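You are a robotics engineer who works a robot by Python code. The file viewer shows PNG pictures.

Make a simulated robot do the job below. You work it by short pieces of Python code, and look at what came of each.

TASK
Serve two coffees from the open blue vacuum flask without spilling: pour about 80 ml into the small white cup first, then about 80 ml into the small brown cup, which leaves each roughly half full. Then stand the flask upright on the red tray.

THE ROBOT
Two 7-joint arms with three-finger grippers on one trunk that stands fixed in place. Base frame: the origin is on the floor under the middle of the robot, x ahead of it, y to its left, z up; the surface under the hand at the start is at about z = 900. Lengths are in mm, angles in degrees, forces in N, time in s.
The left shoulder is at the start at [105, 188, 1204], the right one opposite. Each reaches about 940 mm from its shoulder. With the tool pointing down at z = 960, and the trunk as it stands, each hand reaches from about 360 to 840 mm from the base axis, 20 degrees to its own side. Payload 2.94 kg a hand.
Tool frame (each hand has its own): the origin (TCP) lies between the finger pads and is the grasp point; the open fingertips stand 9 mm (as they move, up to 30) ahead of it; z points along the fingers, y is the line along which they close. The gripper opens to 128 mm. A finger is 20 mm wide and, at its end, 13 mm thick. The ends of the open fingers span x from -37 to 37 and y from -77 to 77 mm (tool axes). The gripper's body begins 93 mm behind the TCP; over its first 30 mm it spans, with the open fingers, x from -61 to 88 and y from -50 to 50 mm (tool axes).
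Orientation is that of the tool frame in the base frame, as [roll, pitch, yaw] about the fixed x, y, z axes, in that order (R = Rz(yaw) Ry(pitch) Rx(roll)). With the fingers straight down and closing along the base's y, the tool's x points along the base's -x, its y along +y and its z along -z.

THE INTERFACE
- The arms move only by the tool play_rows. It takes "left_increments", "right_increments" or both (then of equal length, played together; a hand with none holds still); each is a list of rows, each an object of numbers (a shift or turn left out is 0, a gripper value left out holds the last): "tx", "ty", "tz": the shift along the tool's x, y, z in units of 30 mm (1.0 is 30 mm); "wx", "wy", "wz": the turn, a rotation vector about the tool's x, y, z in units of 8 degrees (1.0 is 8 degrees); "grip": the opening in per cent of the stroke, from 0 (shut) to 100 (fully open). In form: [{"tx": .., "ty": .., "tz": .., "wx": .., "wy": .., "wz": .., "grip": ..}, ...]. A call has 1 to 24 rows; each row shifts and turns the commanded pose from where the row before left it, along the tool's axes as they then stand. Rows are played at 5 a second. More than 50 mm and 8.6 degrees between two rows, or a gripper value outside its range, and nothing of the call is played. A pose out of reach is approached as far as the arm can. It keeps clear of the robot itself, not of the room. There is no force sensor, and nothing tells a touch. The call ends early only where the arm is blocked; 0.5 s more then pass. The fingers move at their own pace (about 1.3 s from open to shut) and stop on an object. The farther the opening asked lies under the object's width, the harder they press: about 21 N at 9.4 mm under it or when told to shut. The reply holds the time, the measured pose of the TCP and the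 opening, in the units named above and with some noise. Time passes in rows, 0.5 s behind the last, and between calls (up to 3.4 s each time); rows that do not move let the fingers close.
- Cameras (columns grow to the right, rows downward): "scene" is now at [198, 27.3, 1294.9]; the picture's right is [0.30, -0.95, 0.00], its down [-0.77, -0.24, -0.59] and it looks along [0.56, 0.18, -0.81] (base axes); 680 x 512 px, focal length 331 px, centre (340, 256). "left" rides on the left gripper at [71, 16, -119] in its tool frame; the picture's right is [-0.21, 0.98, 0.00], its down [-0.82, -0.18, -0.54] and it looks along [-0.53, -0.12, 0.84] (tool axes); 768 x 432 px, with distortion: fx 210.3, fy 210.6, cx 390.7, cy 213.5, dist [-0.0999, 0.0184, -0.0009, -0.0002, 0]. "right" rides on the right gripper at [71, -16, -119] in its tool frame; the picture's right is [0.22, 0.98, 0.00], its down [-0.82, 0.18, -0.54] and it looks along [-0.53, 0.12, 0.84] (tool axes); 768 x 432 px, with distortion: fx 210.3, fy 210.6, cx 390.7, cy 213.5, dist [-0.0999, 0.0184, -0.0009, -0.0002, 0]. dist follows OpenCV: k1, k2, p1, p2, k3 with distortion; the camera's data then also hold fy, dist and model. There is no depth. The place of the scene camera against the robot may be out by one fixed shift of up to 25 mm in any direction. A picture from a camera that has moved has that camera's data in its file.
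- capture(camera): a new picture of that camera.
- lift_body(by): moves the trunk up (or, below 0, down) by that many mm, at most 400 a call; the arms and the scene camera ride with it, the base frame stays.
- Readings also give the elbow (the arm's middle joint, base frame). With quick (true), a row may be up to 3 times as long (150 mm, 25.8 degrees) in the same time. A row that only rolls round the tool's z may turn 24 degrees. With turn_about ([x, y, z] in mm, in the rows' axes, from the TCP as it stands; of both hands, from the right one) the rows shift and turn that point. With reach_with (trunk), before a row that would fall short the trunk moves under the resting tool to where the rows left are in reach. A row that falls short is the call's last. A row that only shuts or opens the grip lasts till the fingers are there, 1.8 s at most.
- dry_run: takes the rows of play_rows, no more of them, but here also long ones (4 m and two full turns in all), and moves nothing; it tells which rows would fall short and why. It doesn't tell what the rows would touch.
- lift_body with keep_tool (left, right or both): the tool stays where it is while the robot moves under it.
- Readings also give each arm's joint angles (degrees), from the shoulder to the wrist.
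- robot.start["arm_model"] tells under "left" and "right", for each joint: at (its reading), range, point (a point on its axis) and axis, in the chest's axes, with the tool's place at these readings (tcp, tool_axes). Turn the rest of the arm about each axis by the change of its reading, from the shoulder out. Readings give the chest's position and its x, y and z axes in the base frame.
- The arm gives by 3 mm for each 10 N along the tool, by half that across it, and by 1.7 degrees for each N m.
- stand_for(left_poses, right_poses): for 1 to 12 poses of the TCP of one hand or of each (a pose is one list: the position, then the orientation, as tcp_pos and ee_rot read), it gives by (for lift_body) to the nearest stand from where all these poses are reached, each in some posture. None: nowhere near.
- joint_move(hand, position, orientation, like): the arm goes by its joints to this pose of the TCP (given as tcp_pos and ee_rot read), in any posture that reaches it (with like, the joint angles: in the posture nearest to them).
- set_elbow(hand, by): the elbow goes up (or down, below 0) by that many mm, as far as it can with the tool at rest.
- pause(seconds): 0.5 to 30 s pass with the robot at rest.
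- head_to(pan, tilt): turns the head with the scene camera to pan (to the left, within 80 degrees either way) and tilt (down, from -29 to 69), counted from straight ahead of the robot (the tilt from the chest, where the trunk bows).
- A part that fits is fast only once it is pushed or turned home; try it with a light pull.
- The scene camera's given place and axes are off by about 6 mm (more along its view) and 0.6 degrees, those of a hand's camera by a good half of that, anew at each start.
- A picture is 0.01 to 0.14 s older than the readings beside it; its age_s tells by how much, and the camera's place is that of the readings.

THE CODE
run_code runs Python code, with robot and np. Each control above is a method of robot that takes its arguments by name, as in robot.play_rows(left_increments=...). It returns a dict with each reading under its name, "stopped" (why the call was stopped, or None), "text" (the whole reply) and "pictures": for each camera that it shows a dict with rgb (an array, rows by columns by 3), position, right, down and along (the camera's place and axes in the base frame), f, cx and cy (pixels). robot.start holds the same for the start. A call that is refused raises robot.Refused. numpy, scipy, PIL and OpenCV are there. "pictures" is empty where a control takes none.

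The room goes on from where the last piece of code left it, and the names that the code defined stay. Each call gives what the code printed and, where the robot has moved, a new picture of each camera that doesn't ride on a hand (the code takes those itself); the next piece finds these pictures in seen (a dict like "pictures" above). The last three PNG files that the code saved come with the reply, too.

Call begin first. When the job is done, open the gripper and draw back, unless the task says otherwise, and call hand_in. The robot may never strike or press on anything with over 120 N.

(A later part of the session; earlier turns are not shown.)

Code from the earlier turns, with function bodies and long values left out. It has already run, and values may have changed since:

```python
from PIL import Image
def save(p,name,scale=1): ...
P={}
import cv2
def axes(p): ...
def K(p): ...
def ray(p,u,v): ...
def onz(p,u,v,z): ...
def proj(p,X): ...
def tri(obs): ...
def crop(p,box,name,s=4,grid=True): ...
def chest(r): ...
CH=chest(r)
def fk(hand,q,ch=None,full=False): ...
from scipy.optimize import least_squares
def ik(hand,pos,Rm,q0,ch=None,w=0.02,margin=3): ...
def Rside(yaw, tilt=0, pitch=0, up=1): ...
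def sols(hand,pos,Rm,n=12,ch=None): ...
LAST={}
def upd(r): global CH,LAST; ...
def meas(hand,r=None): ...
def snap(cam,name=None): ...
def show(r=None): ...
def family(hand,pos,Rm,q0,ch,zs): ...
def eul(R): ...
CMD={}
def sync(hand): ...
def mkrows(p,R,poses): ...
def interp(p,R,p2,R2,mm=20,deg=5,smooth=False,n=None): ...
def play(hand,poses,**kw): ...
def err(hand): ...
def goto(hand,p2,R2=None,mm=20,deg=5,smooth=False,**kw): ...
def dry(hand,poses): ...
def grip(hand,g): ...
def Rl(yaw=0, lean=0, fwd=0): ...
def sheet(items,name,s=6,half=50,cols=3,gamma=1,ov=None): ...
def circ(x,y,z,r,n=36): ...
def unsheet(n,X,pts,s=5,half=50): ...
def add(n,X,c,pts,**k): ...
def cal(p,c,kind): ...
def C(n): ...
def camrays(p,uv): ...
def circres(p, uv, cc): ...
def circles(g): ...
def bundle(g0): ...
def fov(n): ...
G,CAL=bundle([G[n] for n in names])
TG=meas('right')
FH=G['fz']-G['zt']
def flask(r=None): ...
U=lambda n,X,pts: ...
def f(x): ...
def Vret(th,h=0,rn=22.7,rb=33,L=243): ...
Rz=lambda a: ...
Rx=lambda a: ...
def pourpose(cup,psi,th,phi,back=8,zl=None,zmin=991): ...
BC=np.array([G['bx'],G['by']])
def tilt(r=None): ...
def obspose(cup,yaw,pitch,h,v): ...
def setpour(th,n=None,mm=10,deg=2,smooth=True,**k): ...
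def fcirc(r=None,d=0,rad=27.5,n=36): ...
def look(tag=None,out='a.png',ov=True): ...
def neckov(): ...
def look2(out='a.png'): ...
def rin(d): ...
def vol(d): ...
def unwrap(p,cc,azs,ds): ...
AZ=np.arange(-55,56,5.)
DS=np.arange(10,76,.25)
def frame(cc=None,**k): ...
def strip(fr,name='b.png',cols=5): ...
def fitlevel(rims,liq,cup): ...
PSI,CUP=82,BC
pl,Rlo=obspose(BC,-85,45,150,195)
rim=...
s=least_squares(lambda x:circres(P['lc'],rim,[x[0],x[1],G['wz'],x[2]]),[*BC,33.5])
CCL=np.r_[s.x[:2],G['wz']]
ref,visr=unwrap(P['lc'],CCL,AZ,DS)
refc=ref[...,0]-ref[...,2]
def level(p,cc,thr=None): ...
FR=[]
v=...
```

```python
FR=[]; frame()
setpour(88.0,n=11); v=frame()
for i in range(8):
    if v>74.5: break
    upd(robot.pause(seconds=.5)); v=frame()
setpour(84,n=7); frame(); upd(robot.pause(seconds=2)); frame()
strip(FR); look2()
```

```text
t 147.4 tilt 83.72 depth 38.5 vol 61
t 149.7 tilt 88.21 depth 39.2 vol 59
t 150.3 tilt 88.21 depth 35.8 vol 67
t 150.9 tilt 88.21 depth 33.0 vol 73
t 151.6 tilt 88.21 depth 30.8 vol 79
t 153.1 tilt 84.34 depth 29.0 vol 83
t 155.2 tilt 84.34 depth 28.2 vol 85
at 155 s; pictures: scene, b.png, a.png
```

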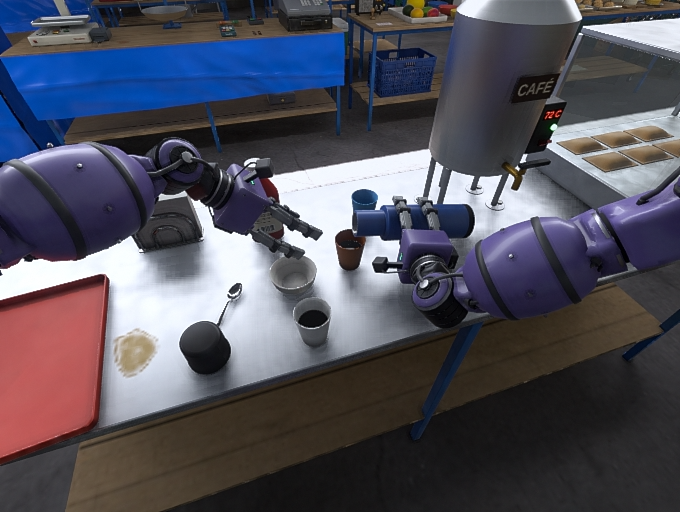

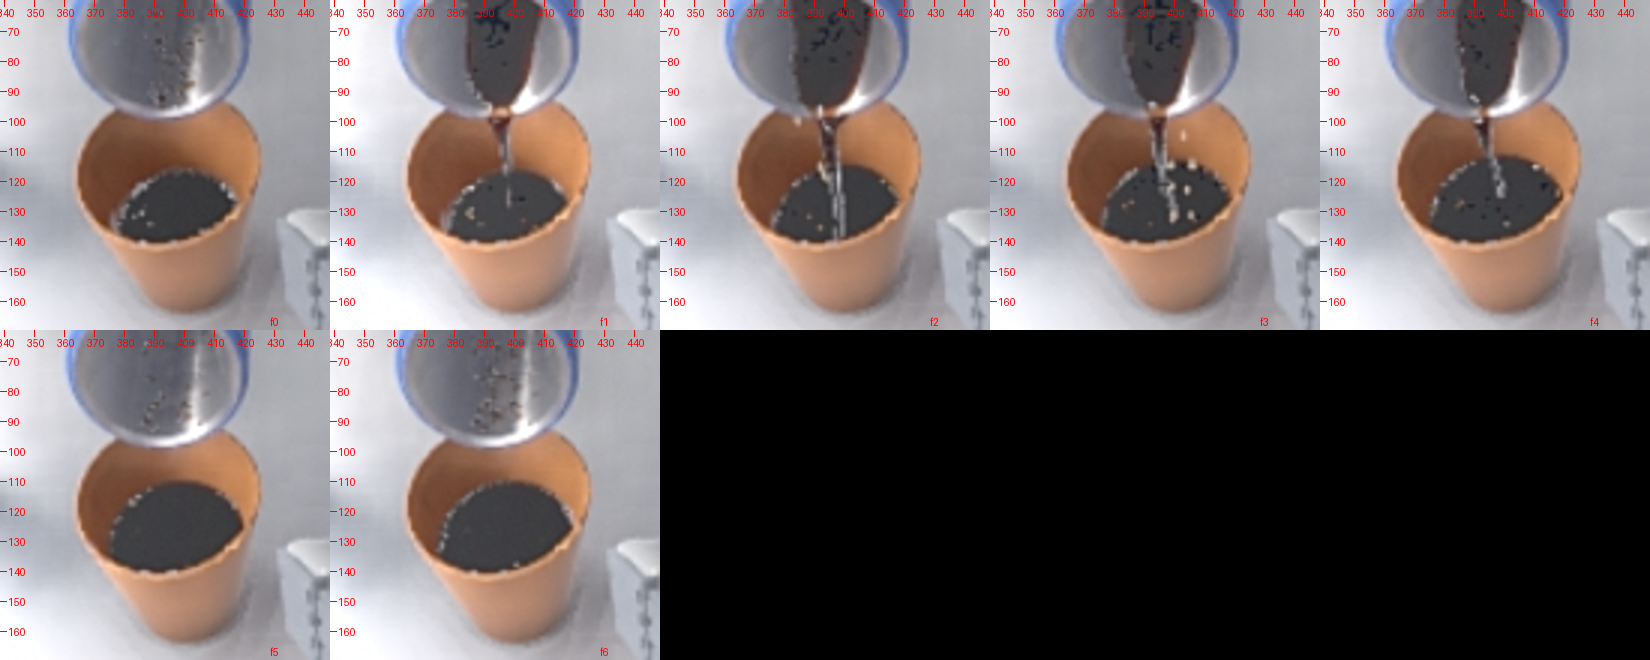

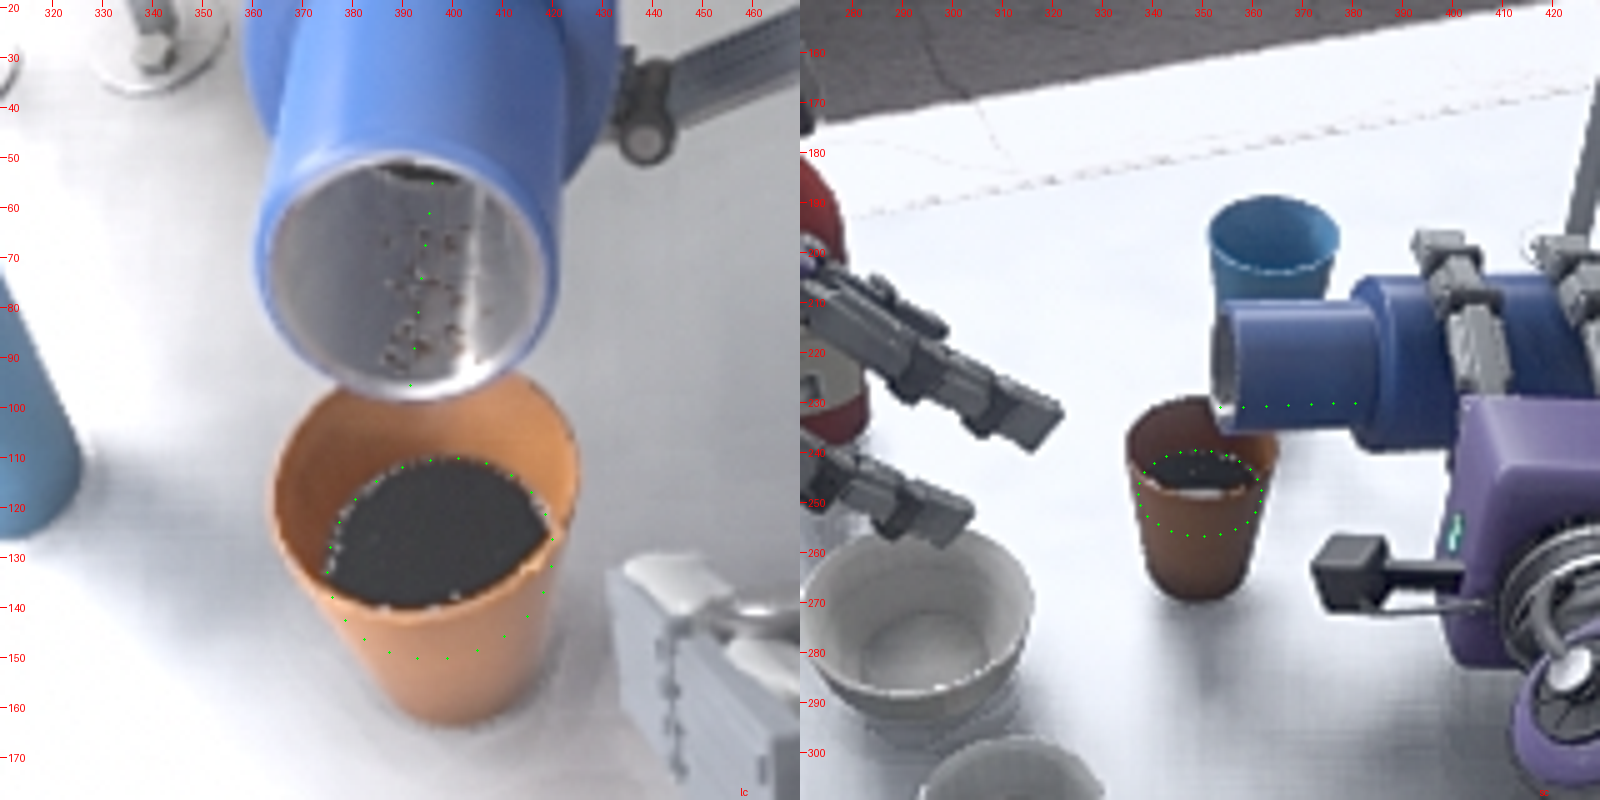

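```python
setpour(72,zl=1032,n=10)
setpour(58,zl=1145,back=15,n=14)
p0,R0=pourpose(CUP,PSI,0,0,back=120,zl=1020+FH); print(p0)
goto('right',p0+[-10,0,0],R0,mm=12,deg=4,smooth=True); print(tilt())
snap('left','lb1')
pl2,R2=obspose(BC,-80,60,90,215); print(pl2)
goto('left',pl2,R2,mm=15); snap('left','lb2')
Xb=[*BC,965]; sheet([(n,Xb) for n in('lb1','lb2')],'a.png',s=9,half=45,gamma=.8); save(P['lb2'],'b.png',1.5)
goto('left',[560,60,1180],Rside(-60,0,60),mm=25)
goto('left',[560,330,1180],Rside(-20,0,68),mm=30); snap('left','lt1'); show(); save(P['lt1'],'c.png',1.5)
```

```text
[ 600.7 -359.2 1155. ]
right at [ 588.1 -358.1 1156.5] err [-2.6  1.1  1.5] [-0.2 -0.2  0.1]
0.2592252649252225
[ 620.5 -119.5 1053.4]
left at [ 620.5 -121.7 1050.7] err [-0.  -2.2 -2.7] [0.4 0.1 0.1]
left at [ 560.8   59.2 1178.6] err [ 0.8 -0.8 -1.4] [-0.  -0.3 -0.1]
left at [ 559.   328.5 1179.7] err [-1.  -1.5 -0.3] [-0.2 -0.   0.1]
t 171.2 stopped None chest [-11.1, 0.3, 1338.1]
  left [559.0, 328.5, 1179.7] [179.8, -22.1, -19.8] 76.5 [93.3, 91.2, -85.1, 105.3, -82.3, 59.8, 14.8] elbow [179.7, 515.4, 1442.1]
  right [587.9, -358.5, 1156.3] [177.8, -82.1, -5.8] 72.2 [58.2, 89.5, -78.3, 124.5, -21.8, -60.8, -61.8] elbow [154.8, -538.5, 1354.1]
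at 171 s; pictures: scene, a.png, b.png, c.png
```

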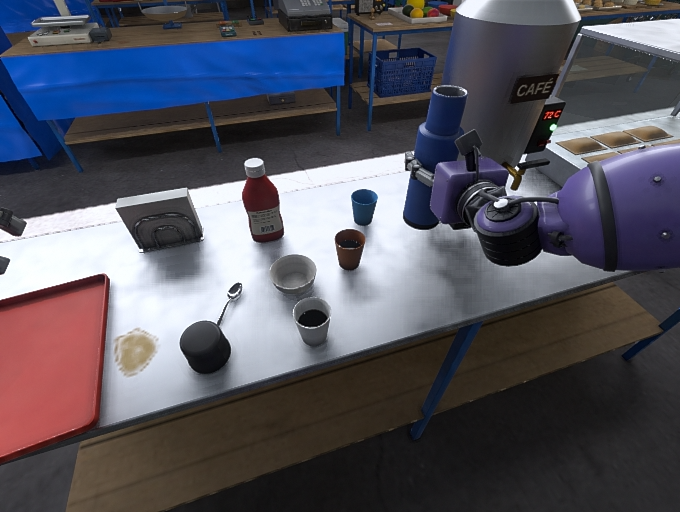

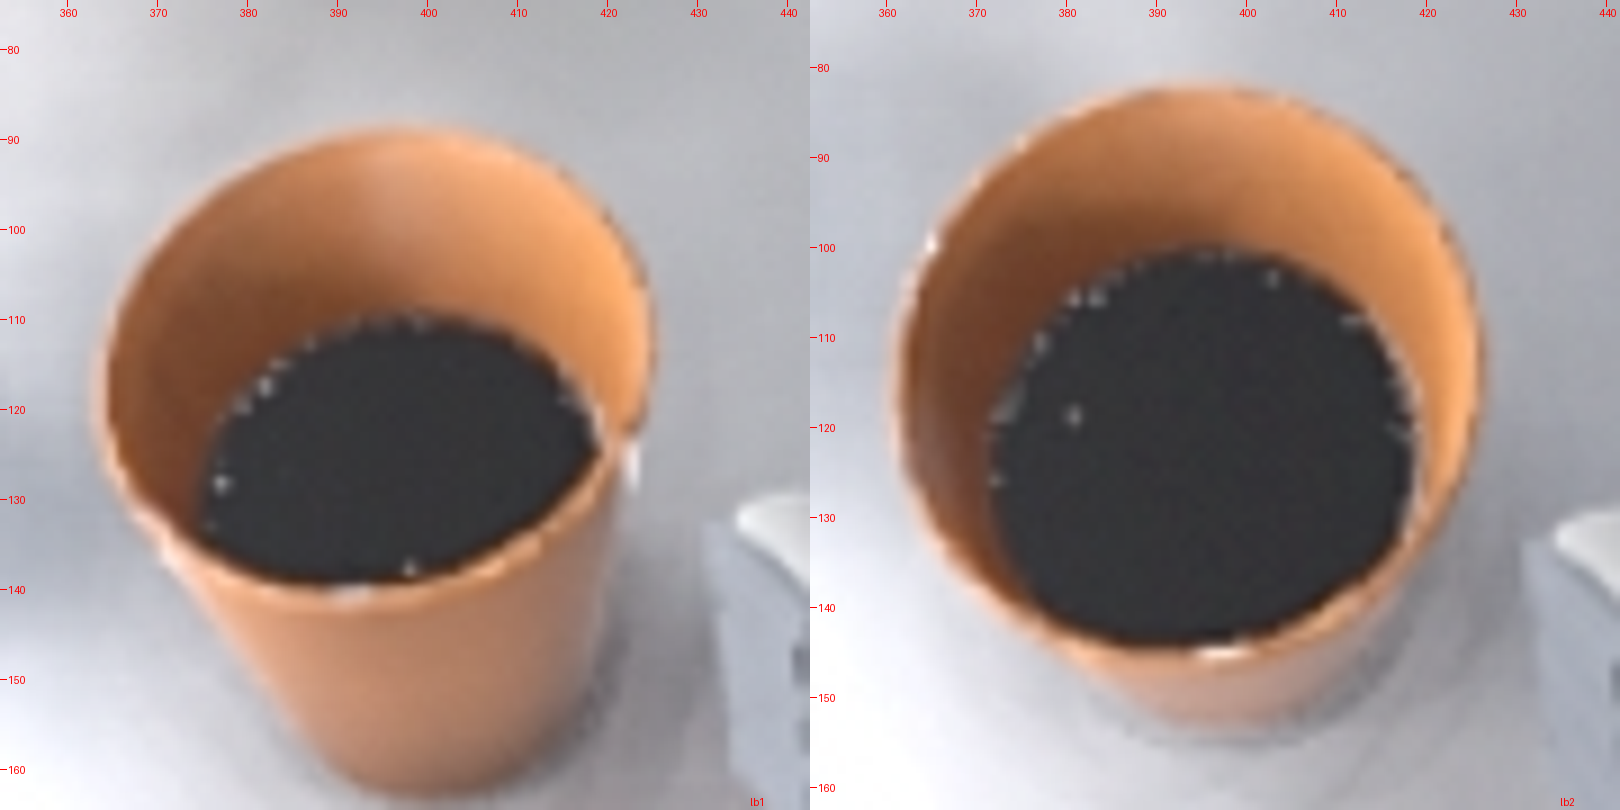

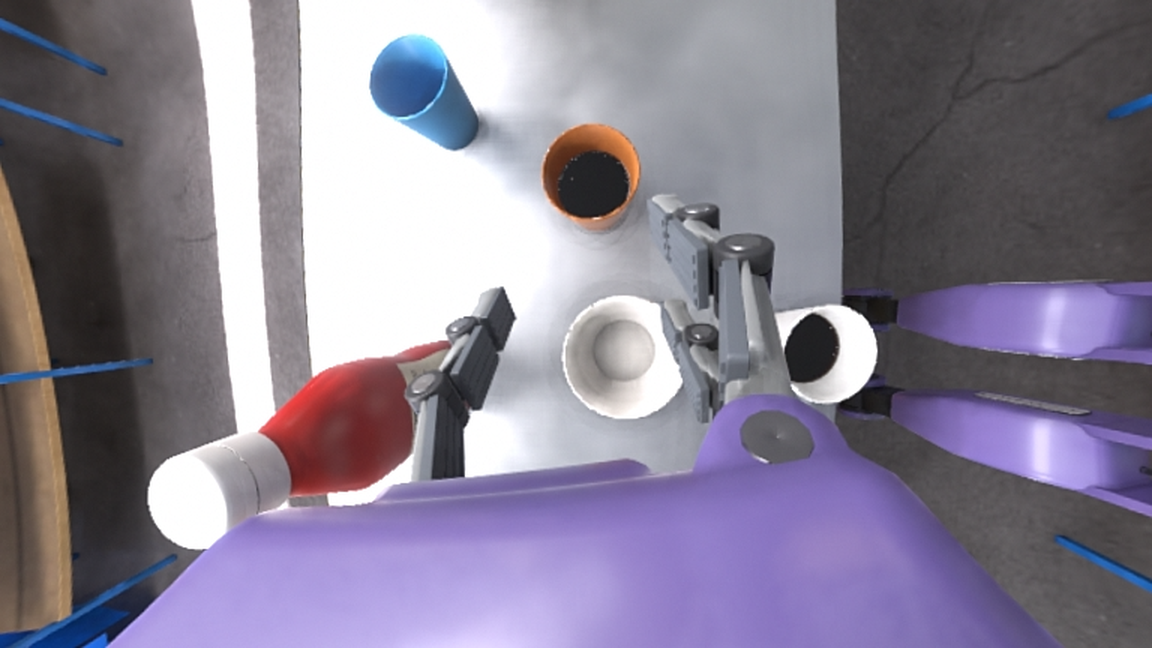

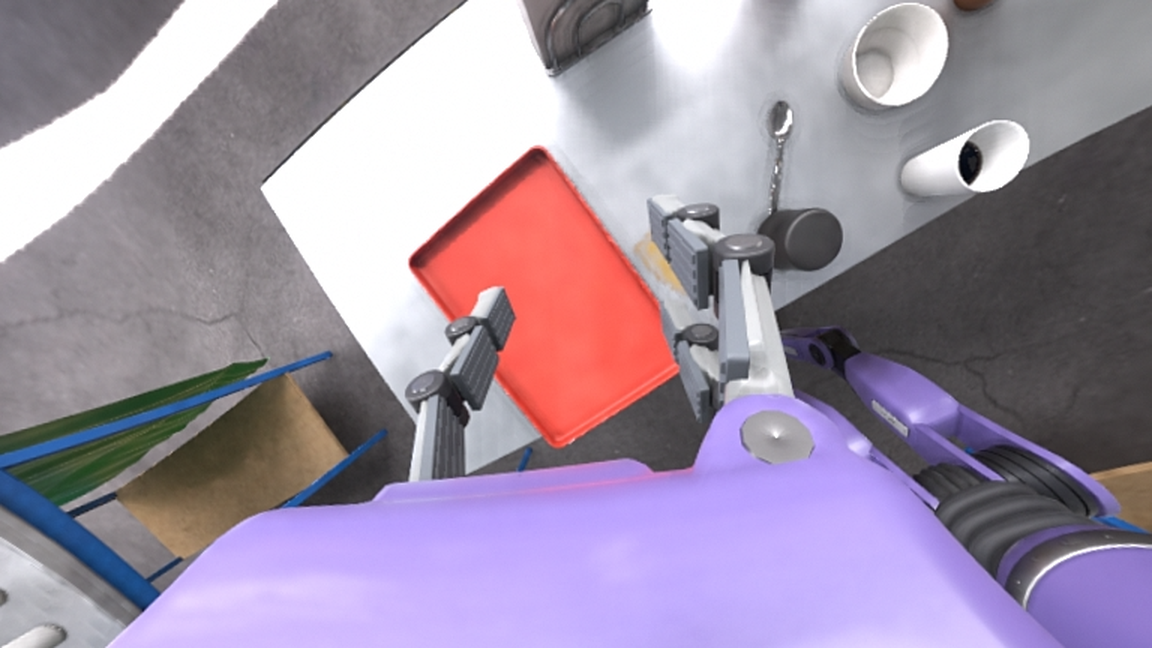

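```python
rims={'lb1':U('lb1',Xb,[(90,385),(120,275),(210,180),(310,135),(410,122),(530,150),(620,230),(657,340),(350,612),(480,585),(130,505)]),
      'lb2':U('lb2',Xb,[(889,380),(920,245),(1030,130),(1195,81),(1350,125),(1450,230),(1487,365),(1170,671),(940,560)])}
liq={'lb1':U('lb1',Xb,[(198,510),(228,410),(305,338),(415,310),(510,330),(575,380),(603,430)]),
     'lb2':U('lb2',Xb,[(987,460),(1015,360),(1090,280),(1205,243),(1320,275),(1395,345),(1422,450),(1005,570)])}
fitlevel(rims,liq,BC)
print('far right',tri([(C('lt1'),540/1.5,147/1.5),(C('s0'),285,122),(C('l2'),598/1.5,321/1.5)]))
print('far left',tri([(C('lt1'),410/1.5,262/1.5),(C('s0'),175,109),(C('l2'),717/1.5,290/1.5)]))
print('near left',tri([(C('lt1'),557/1.5,447/1.5),(C('s0'),62,231),(C('l2'),692/1.5,81/1.5)]))
print('near right',tri([(C('l7'),711/1.5,67/1.5),(C('s0'),214,262),(C('l2'),530/1.5,135/1.5)]))
Rpark=Rside(-55,0,55)
dry('left',interp(*CMD['left'],np.array([600,640,1170.]),Rpark,mm=40))
RU=lambda yaw:Rz(yaw)@TG[1]
pa,pb,pc=np.array([580,-100,1160.]),np.array([565,405,1150.]),np.array([565,405,1040.])
pth=interp(*CMD['right'],pa,RU(15),mm=45)+interp(pa,RU(15),pb,RU(50),mm=45)+interp(pb,RU(50),pc,RU(50),mm=45); print(len(pth)); dry('right',pth)
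for pp in (pb,pc): family('right',pp,RU(50),np.array([90,10,-100,72,-27,-44,-50.]),CH,[1200,1280])
```

```text
[33.67, 28.17, 27.79, 620.0, -212.49, 620.12, -212.42] 0.26
vol 84.73289253874464 84.94893497681431
far right (array([733.3, 310.4, 916.3]), [1.5, 2.4, 2.8])
far left (array([711.3, 538.5, 916.2]), [0.7, 0.9, 1.3])
near left (array([383.3, 508.3, 917.8]), [2.1, 0.6, 2.4])
near right (array([404.5, 278.1, 908.1]), [1.8, 3.2, 1.8])
left hand would fall short: row 8 (row 8: the arm is stretched; short by 35.0 mm and 4.0 degrees; no clear posture reaches the last pose from here; it does with the tool turned by [14.0, -20.0, 17.0] degrees about the base axes; with reach_with the robot looks for a place from which the rows are in reach)
21
every row is in reach
    [  76.9    4.   -71.5   76.3  -12.1  -35.7 -100.3] err 0.0 elbow [ 354.6 -106.9 1200. ]
    [ 91.1   6.6 -88.7  76.5 -14.1 -39.5 -74.5] err 0.0 elbow [ 378.2  -96.4 1280. ]
    [ 79.3   0.  -90.9  63.2 -32.7 -34.7 -65. ] err 0.0 elbow [ 346.4  -80.5 1200. ]
    [  95.8   -3.8 -114.6   63.   -24.8  -43.7  -39.5] err 0.0 elbow [ 355.2  -35.3 1280. ]
at 171 s; pictures: scene
```

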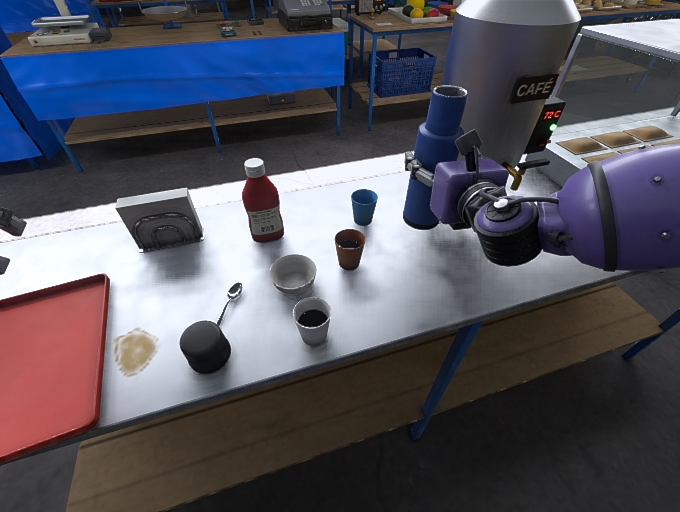

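```python
Rpark=Rside(-45,0,52); ppark=np.array([470,630,1170.])
dry('left',interp(*CMD['left'],ppark,Rpark,mm=40))
grip('left',100)
goto('left',ppark,Rpark,mm=30)
upd(robot.head_to(pan=25,tilt=45))
goto('right',pa,RU(15),mm=20,smooth=True)
goto('right',[560,400,1150],RU(50),mm=22,smooth=True); show(); print(tilt())
snap('left','lt2'); save(P['lt2'],'a.png',1.5)
```

```text
every row is in reach
left at [ 472.5  626.5 1170.7] err [ 2.5 -3.5  0.7] [-0.1 -0.1 -0.1]
right at [ 577.3  -98.7 1160.9] err [-2.7  1.3  0.9] [-0.3  0.1 -0.2]
right at [ 557.4  400.8 1148.8] err [-2.6  0.8 -1.2] [-0.2  0.1 -0.2]
t 189.7 stopped None chest [-10.7, 0.3, 1336.9]
  left [471.1, 627.6, 1172.1] [-179.9, -38.2, -45.0] 127.9 [74.2, 104.1, -90.9, 61.7, -23.2, 69.2, -87.5] elbow [93.4, 545.0, 1430.1]
  right [557.4, 400.8, 1148.8] [178.6, -81.8, 51.0] 72.2 [85.5, 7.0, -82.0, 79.1, -13.3, -40.0, -85.0] elbow [374.9, -109.2, 1247.1]
0.21713127472259872
at 190 s; pictures: scene, a.png
```

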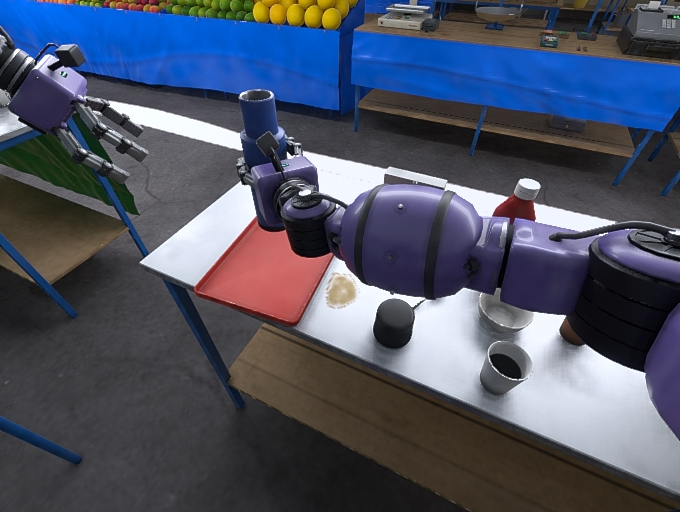

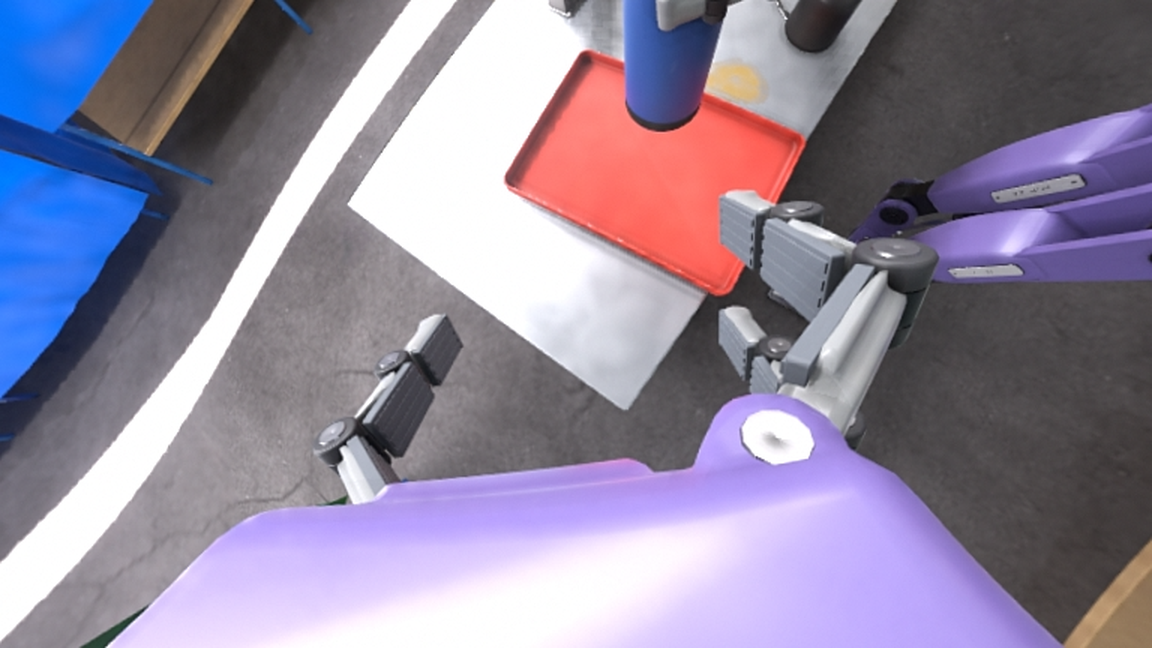

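```python
goto('right',[560,400,1050],mm=12,smooth=True); show()
r0_=snap('right')['rgb'].astype(np.float32).mean(2)
def slip(img):
    a=r0_[90:190,345:475]; b=img.astype(np.float32).mean(2)[90:190,345:475]
    W=np.eye(2,3,dtype=np.float32); cv2.findTransformECC(a,b,W,cv2.MOTION_TRANSLATION); return np.round(W[:,2],2).tolist()
for z in (1045,1042,1040,1038,1036.5):
    goto('right',[560,400,z],mm=2); print('  slip px',slip(snap('right')['rgb']),'tilt %.2f'%tilt())
    if err('right')[0][2]>2.5: break
snap('left','lt3'); sheet([('lt3',[558,400,930])],'a.png',s=6,half=70,gamma=1)
```

```text
right at [ 557.1  401.  1049.6] err [-2.9  1.  -0.4] [-0.2 -0.  -0.3]
t 192.7 stopped None chest [-10.8, 0.3, 1336.9]
  left [471.1, 627.6, 1172.2] [-179.9, -38.2, -45.0] 127.9 [74.2, 104.1, -90.9, 61.7, -23.2, 69.2, -87.5] elbow [93.4, 545.0, 1430.1]
  right [557.1, 401.0, 1049.6] [178.3, -81.9, 51.2] 72.2 [74.4, 1.5, -82.9, 68.1, -30.4, -34.1, -77.9] elbow [341.9, -97.5, 1172.7]
right at [ 557.2  401.  1044.3] err [-2.8  1.  -0.7] [-0.1  0.  -0.2]
  slip px [-0.03999999910593033, -0.05999999865889549] tilt 0.11
right at [ 557.8  400.  1041.3] err [-2.2  0.  -0.7] [-0.1 -0.1 -0.2]
  slip px [-0.05999999865889549, -0.05999999865889549] tilt 0.08
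right at [ 557.1  400.9 1040.2] err [-2.9  0.9  0.2] [-0.1 -0.1 -0.2]
  slip px [-0.09000000357627869, -0.07999999821186066] tilt 0.08
right at [ 557.3  401.1 1039.4] err [-2.7  1.1  1.4] [-0.2 -0.1 -0.2]
  slip px [-0.009999999776482582, -0.03999999910593033] tilt 0.21
right at [ 556.3  400.4 1040. ] err [-3.7  0.4  3.5] [-0.  -0.4 -0.3]
  slip px [-0.0, -0.03999999910593033] tilt 0.35
at 196 s; pictures: scene, a.png
```

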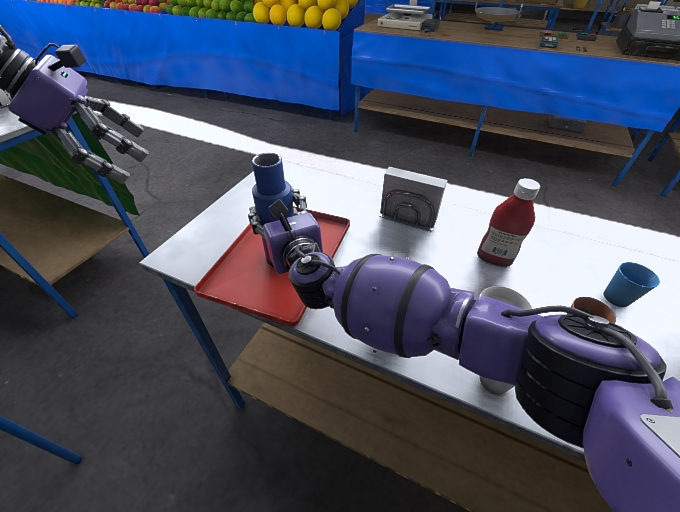

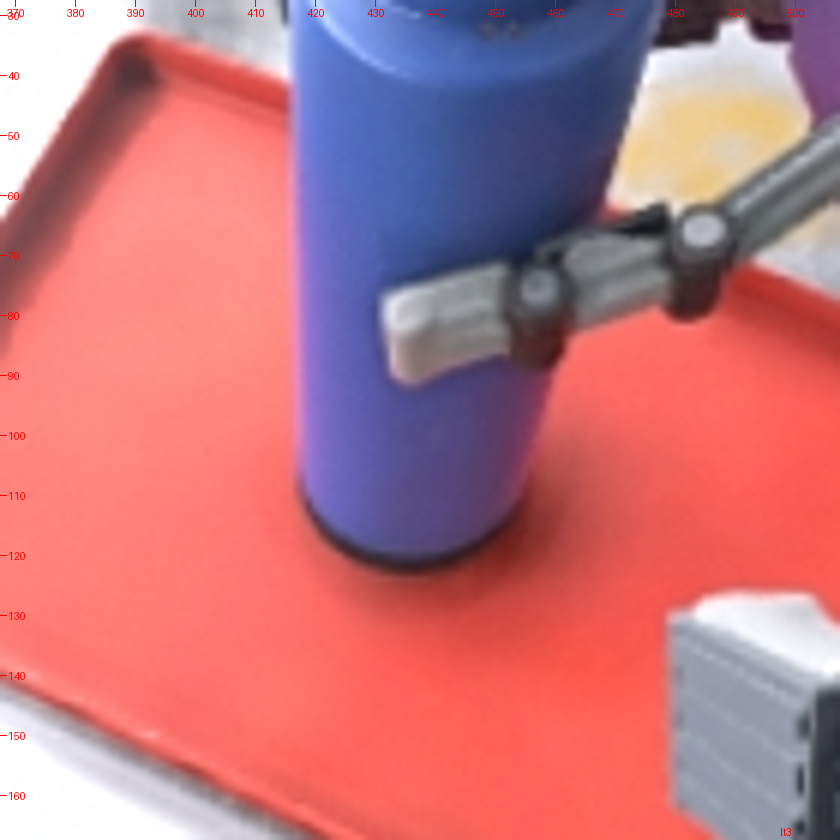

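```python
goto('right',[560,400,1039.3],mm=2)
grip('right',56); grip('right',66); grip('right',100); print(LAST['right_grip_width'])
snap('right','r11'); save(P['r11'],'a.png',1.5)
p,R=CMD['right']
goto('right',p-R[:,2]*115+[0,0,10],mm=12,smooth=True); show()
snap('right','r12'); save(P['r12'],'b.png',1.5)
```

```text
right at [ 556.   400.1 1039.9] err [-4.   0.1  0.6] [-0.2 -0.2 -0.3]
127.9
right at [ 484.9  315.2 1064.7] err [-1.6  2.2 -0.6] [-0.3 -0.2  0.2]
t 203.1 stopped None chest [-10.3, -0.3, 1336.2]
  left [471.2, 628.6, 1171.4] [-179.9, -38.2, -45.0] 127.9 [74.2, 104.1, -90.8, 61.7, -23.2, 69.2, -87.5] elbow [97.3, 540.9, 1429.9]
  right [484.9, 315.2, 1064.7] [176.8, -81.9, 53.2] 127.9 [70.6, 16.6, -86.2, 97.8, -27.3, -47.7, -84.8] elbow [356.8, -196.4, 1170.6]
at 203 s; pictures: scene, a.png, b.png
```

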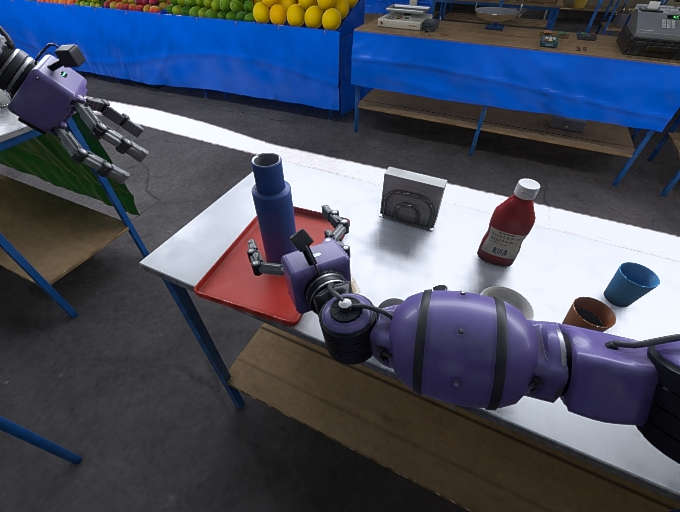

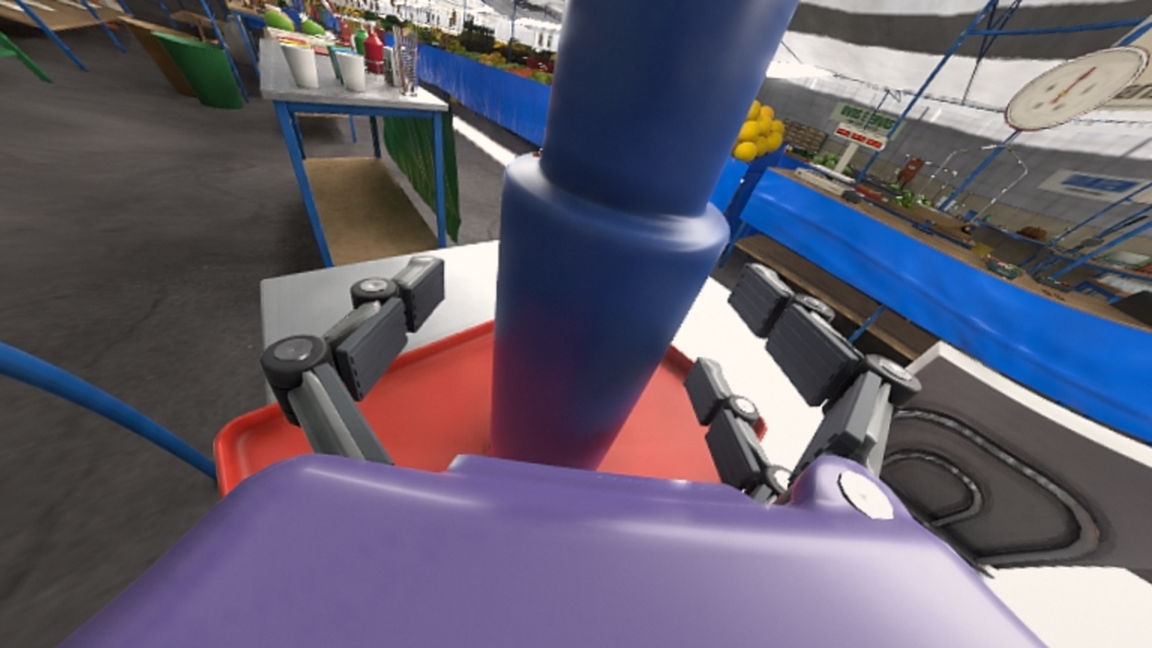

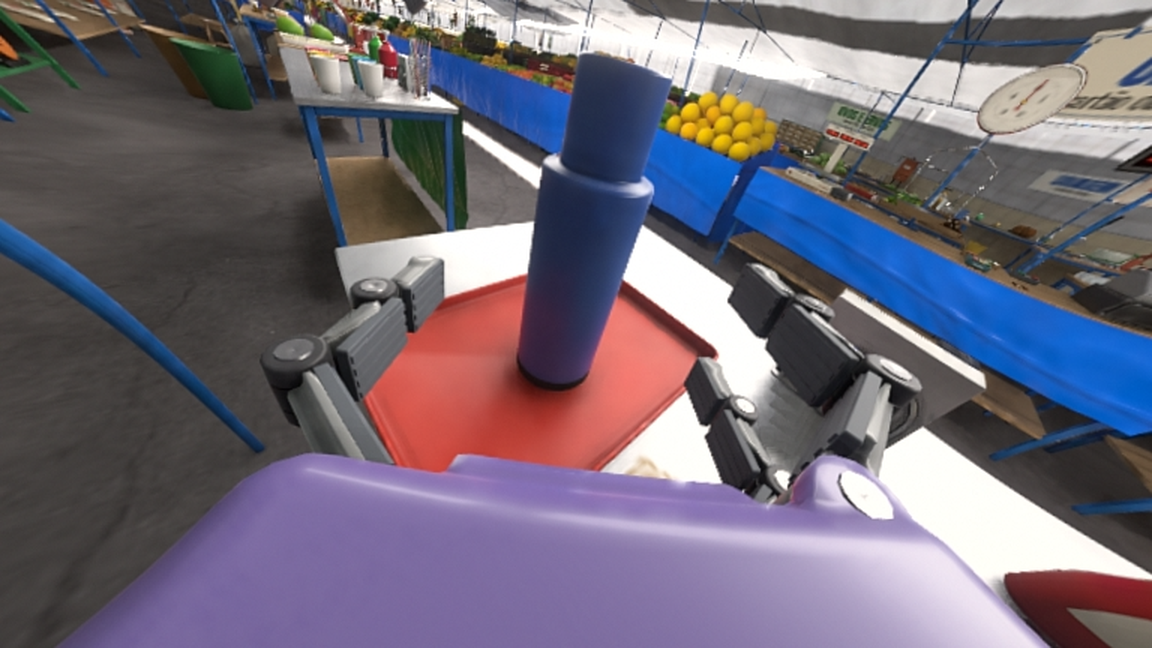

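```python
p,R=CMD['right']
goto('right',p+[0,-25,150],mm=20)
goto('right',[600,-250,1290],RU(10),mm=30); show()
upd(robot.head_to(pan=-30,tilt=45)); snap('scene','send1')
upd(robot.head_to(pan=8,tilt=46)); upd(robot.pause(seconds=2)); snap('scene','send2')
save(P['send2'],'a.png',2)
A=np.hstack([P['s3']['rgb'][90:440,0:460],P['send1']['rgb'][90:440,0:460]]); Image.fromarray(A).resize((1840,700),Image.LANCZOS).save('b.png')
```

```text
right at [ 484.1  289.9 1214.6] err [-2.4  1.9 -0.7] [-0.2 -0.2  0.4]
right at [ 597.4 -249.6 1291.2] err [-2.6  0.4  1.2] [-0.   0.2  0.2]
t 209.3 stopped None chest [-11.4, 0.5, 1337.5]
  left [471.1, 628.5, 1171.4] [-179.9, -38.2, -45.0] 127.9 [73.9, 103.6, -91.0, 61.4, -23.2, 69.2, -87.5] elbow [97.3, 540.9, 1429.9]
  right [597.4, -249.6, 1291.2] [179.4, -81.8, 10.6] 127.9 [71.5, 94.2, -70.0, 130.7, -1.7, -43.3, -77.5] elbow [148.5, -535.1, 1408.8]
at 214 s; pictures: scene, a.png, b.png
```

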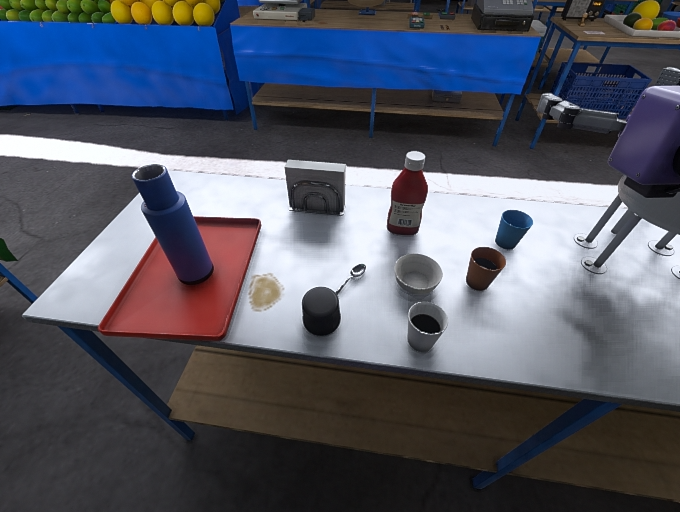

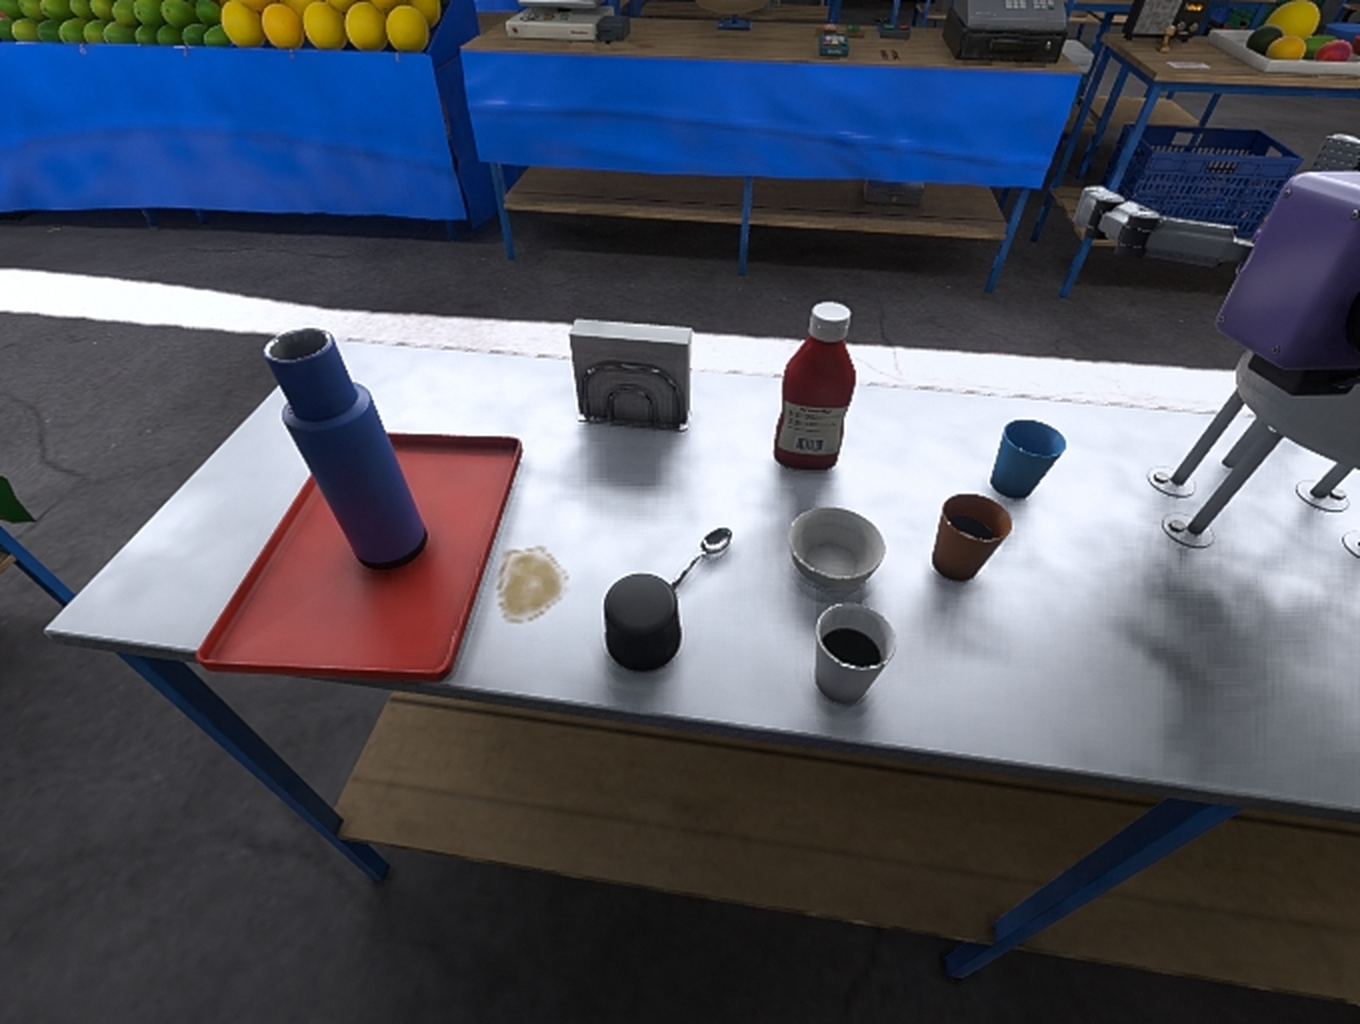

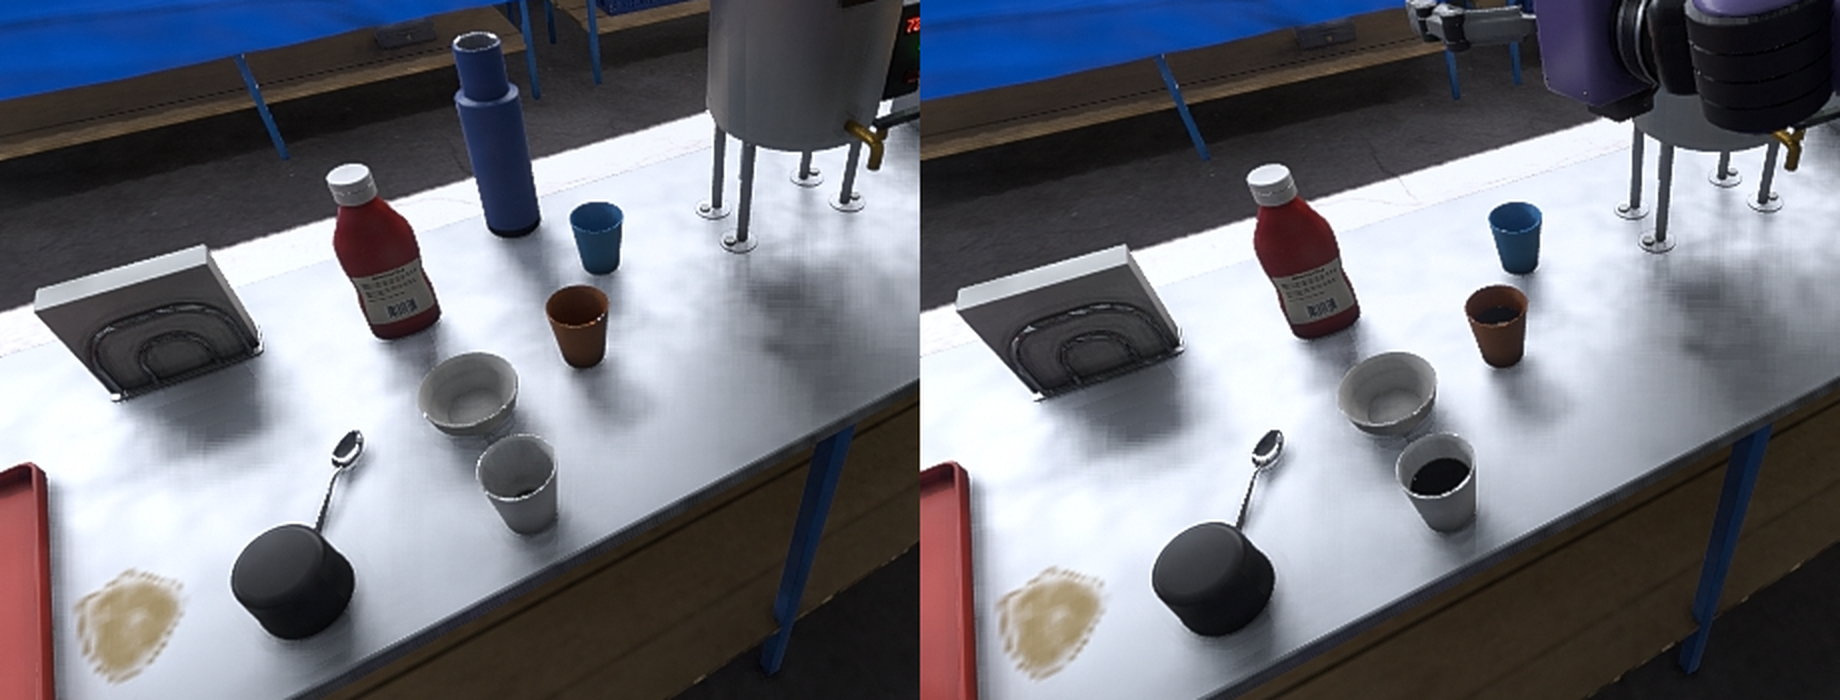

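Request:
hand_in()

```text
Handed in.
```

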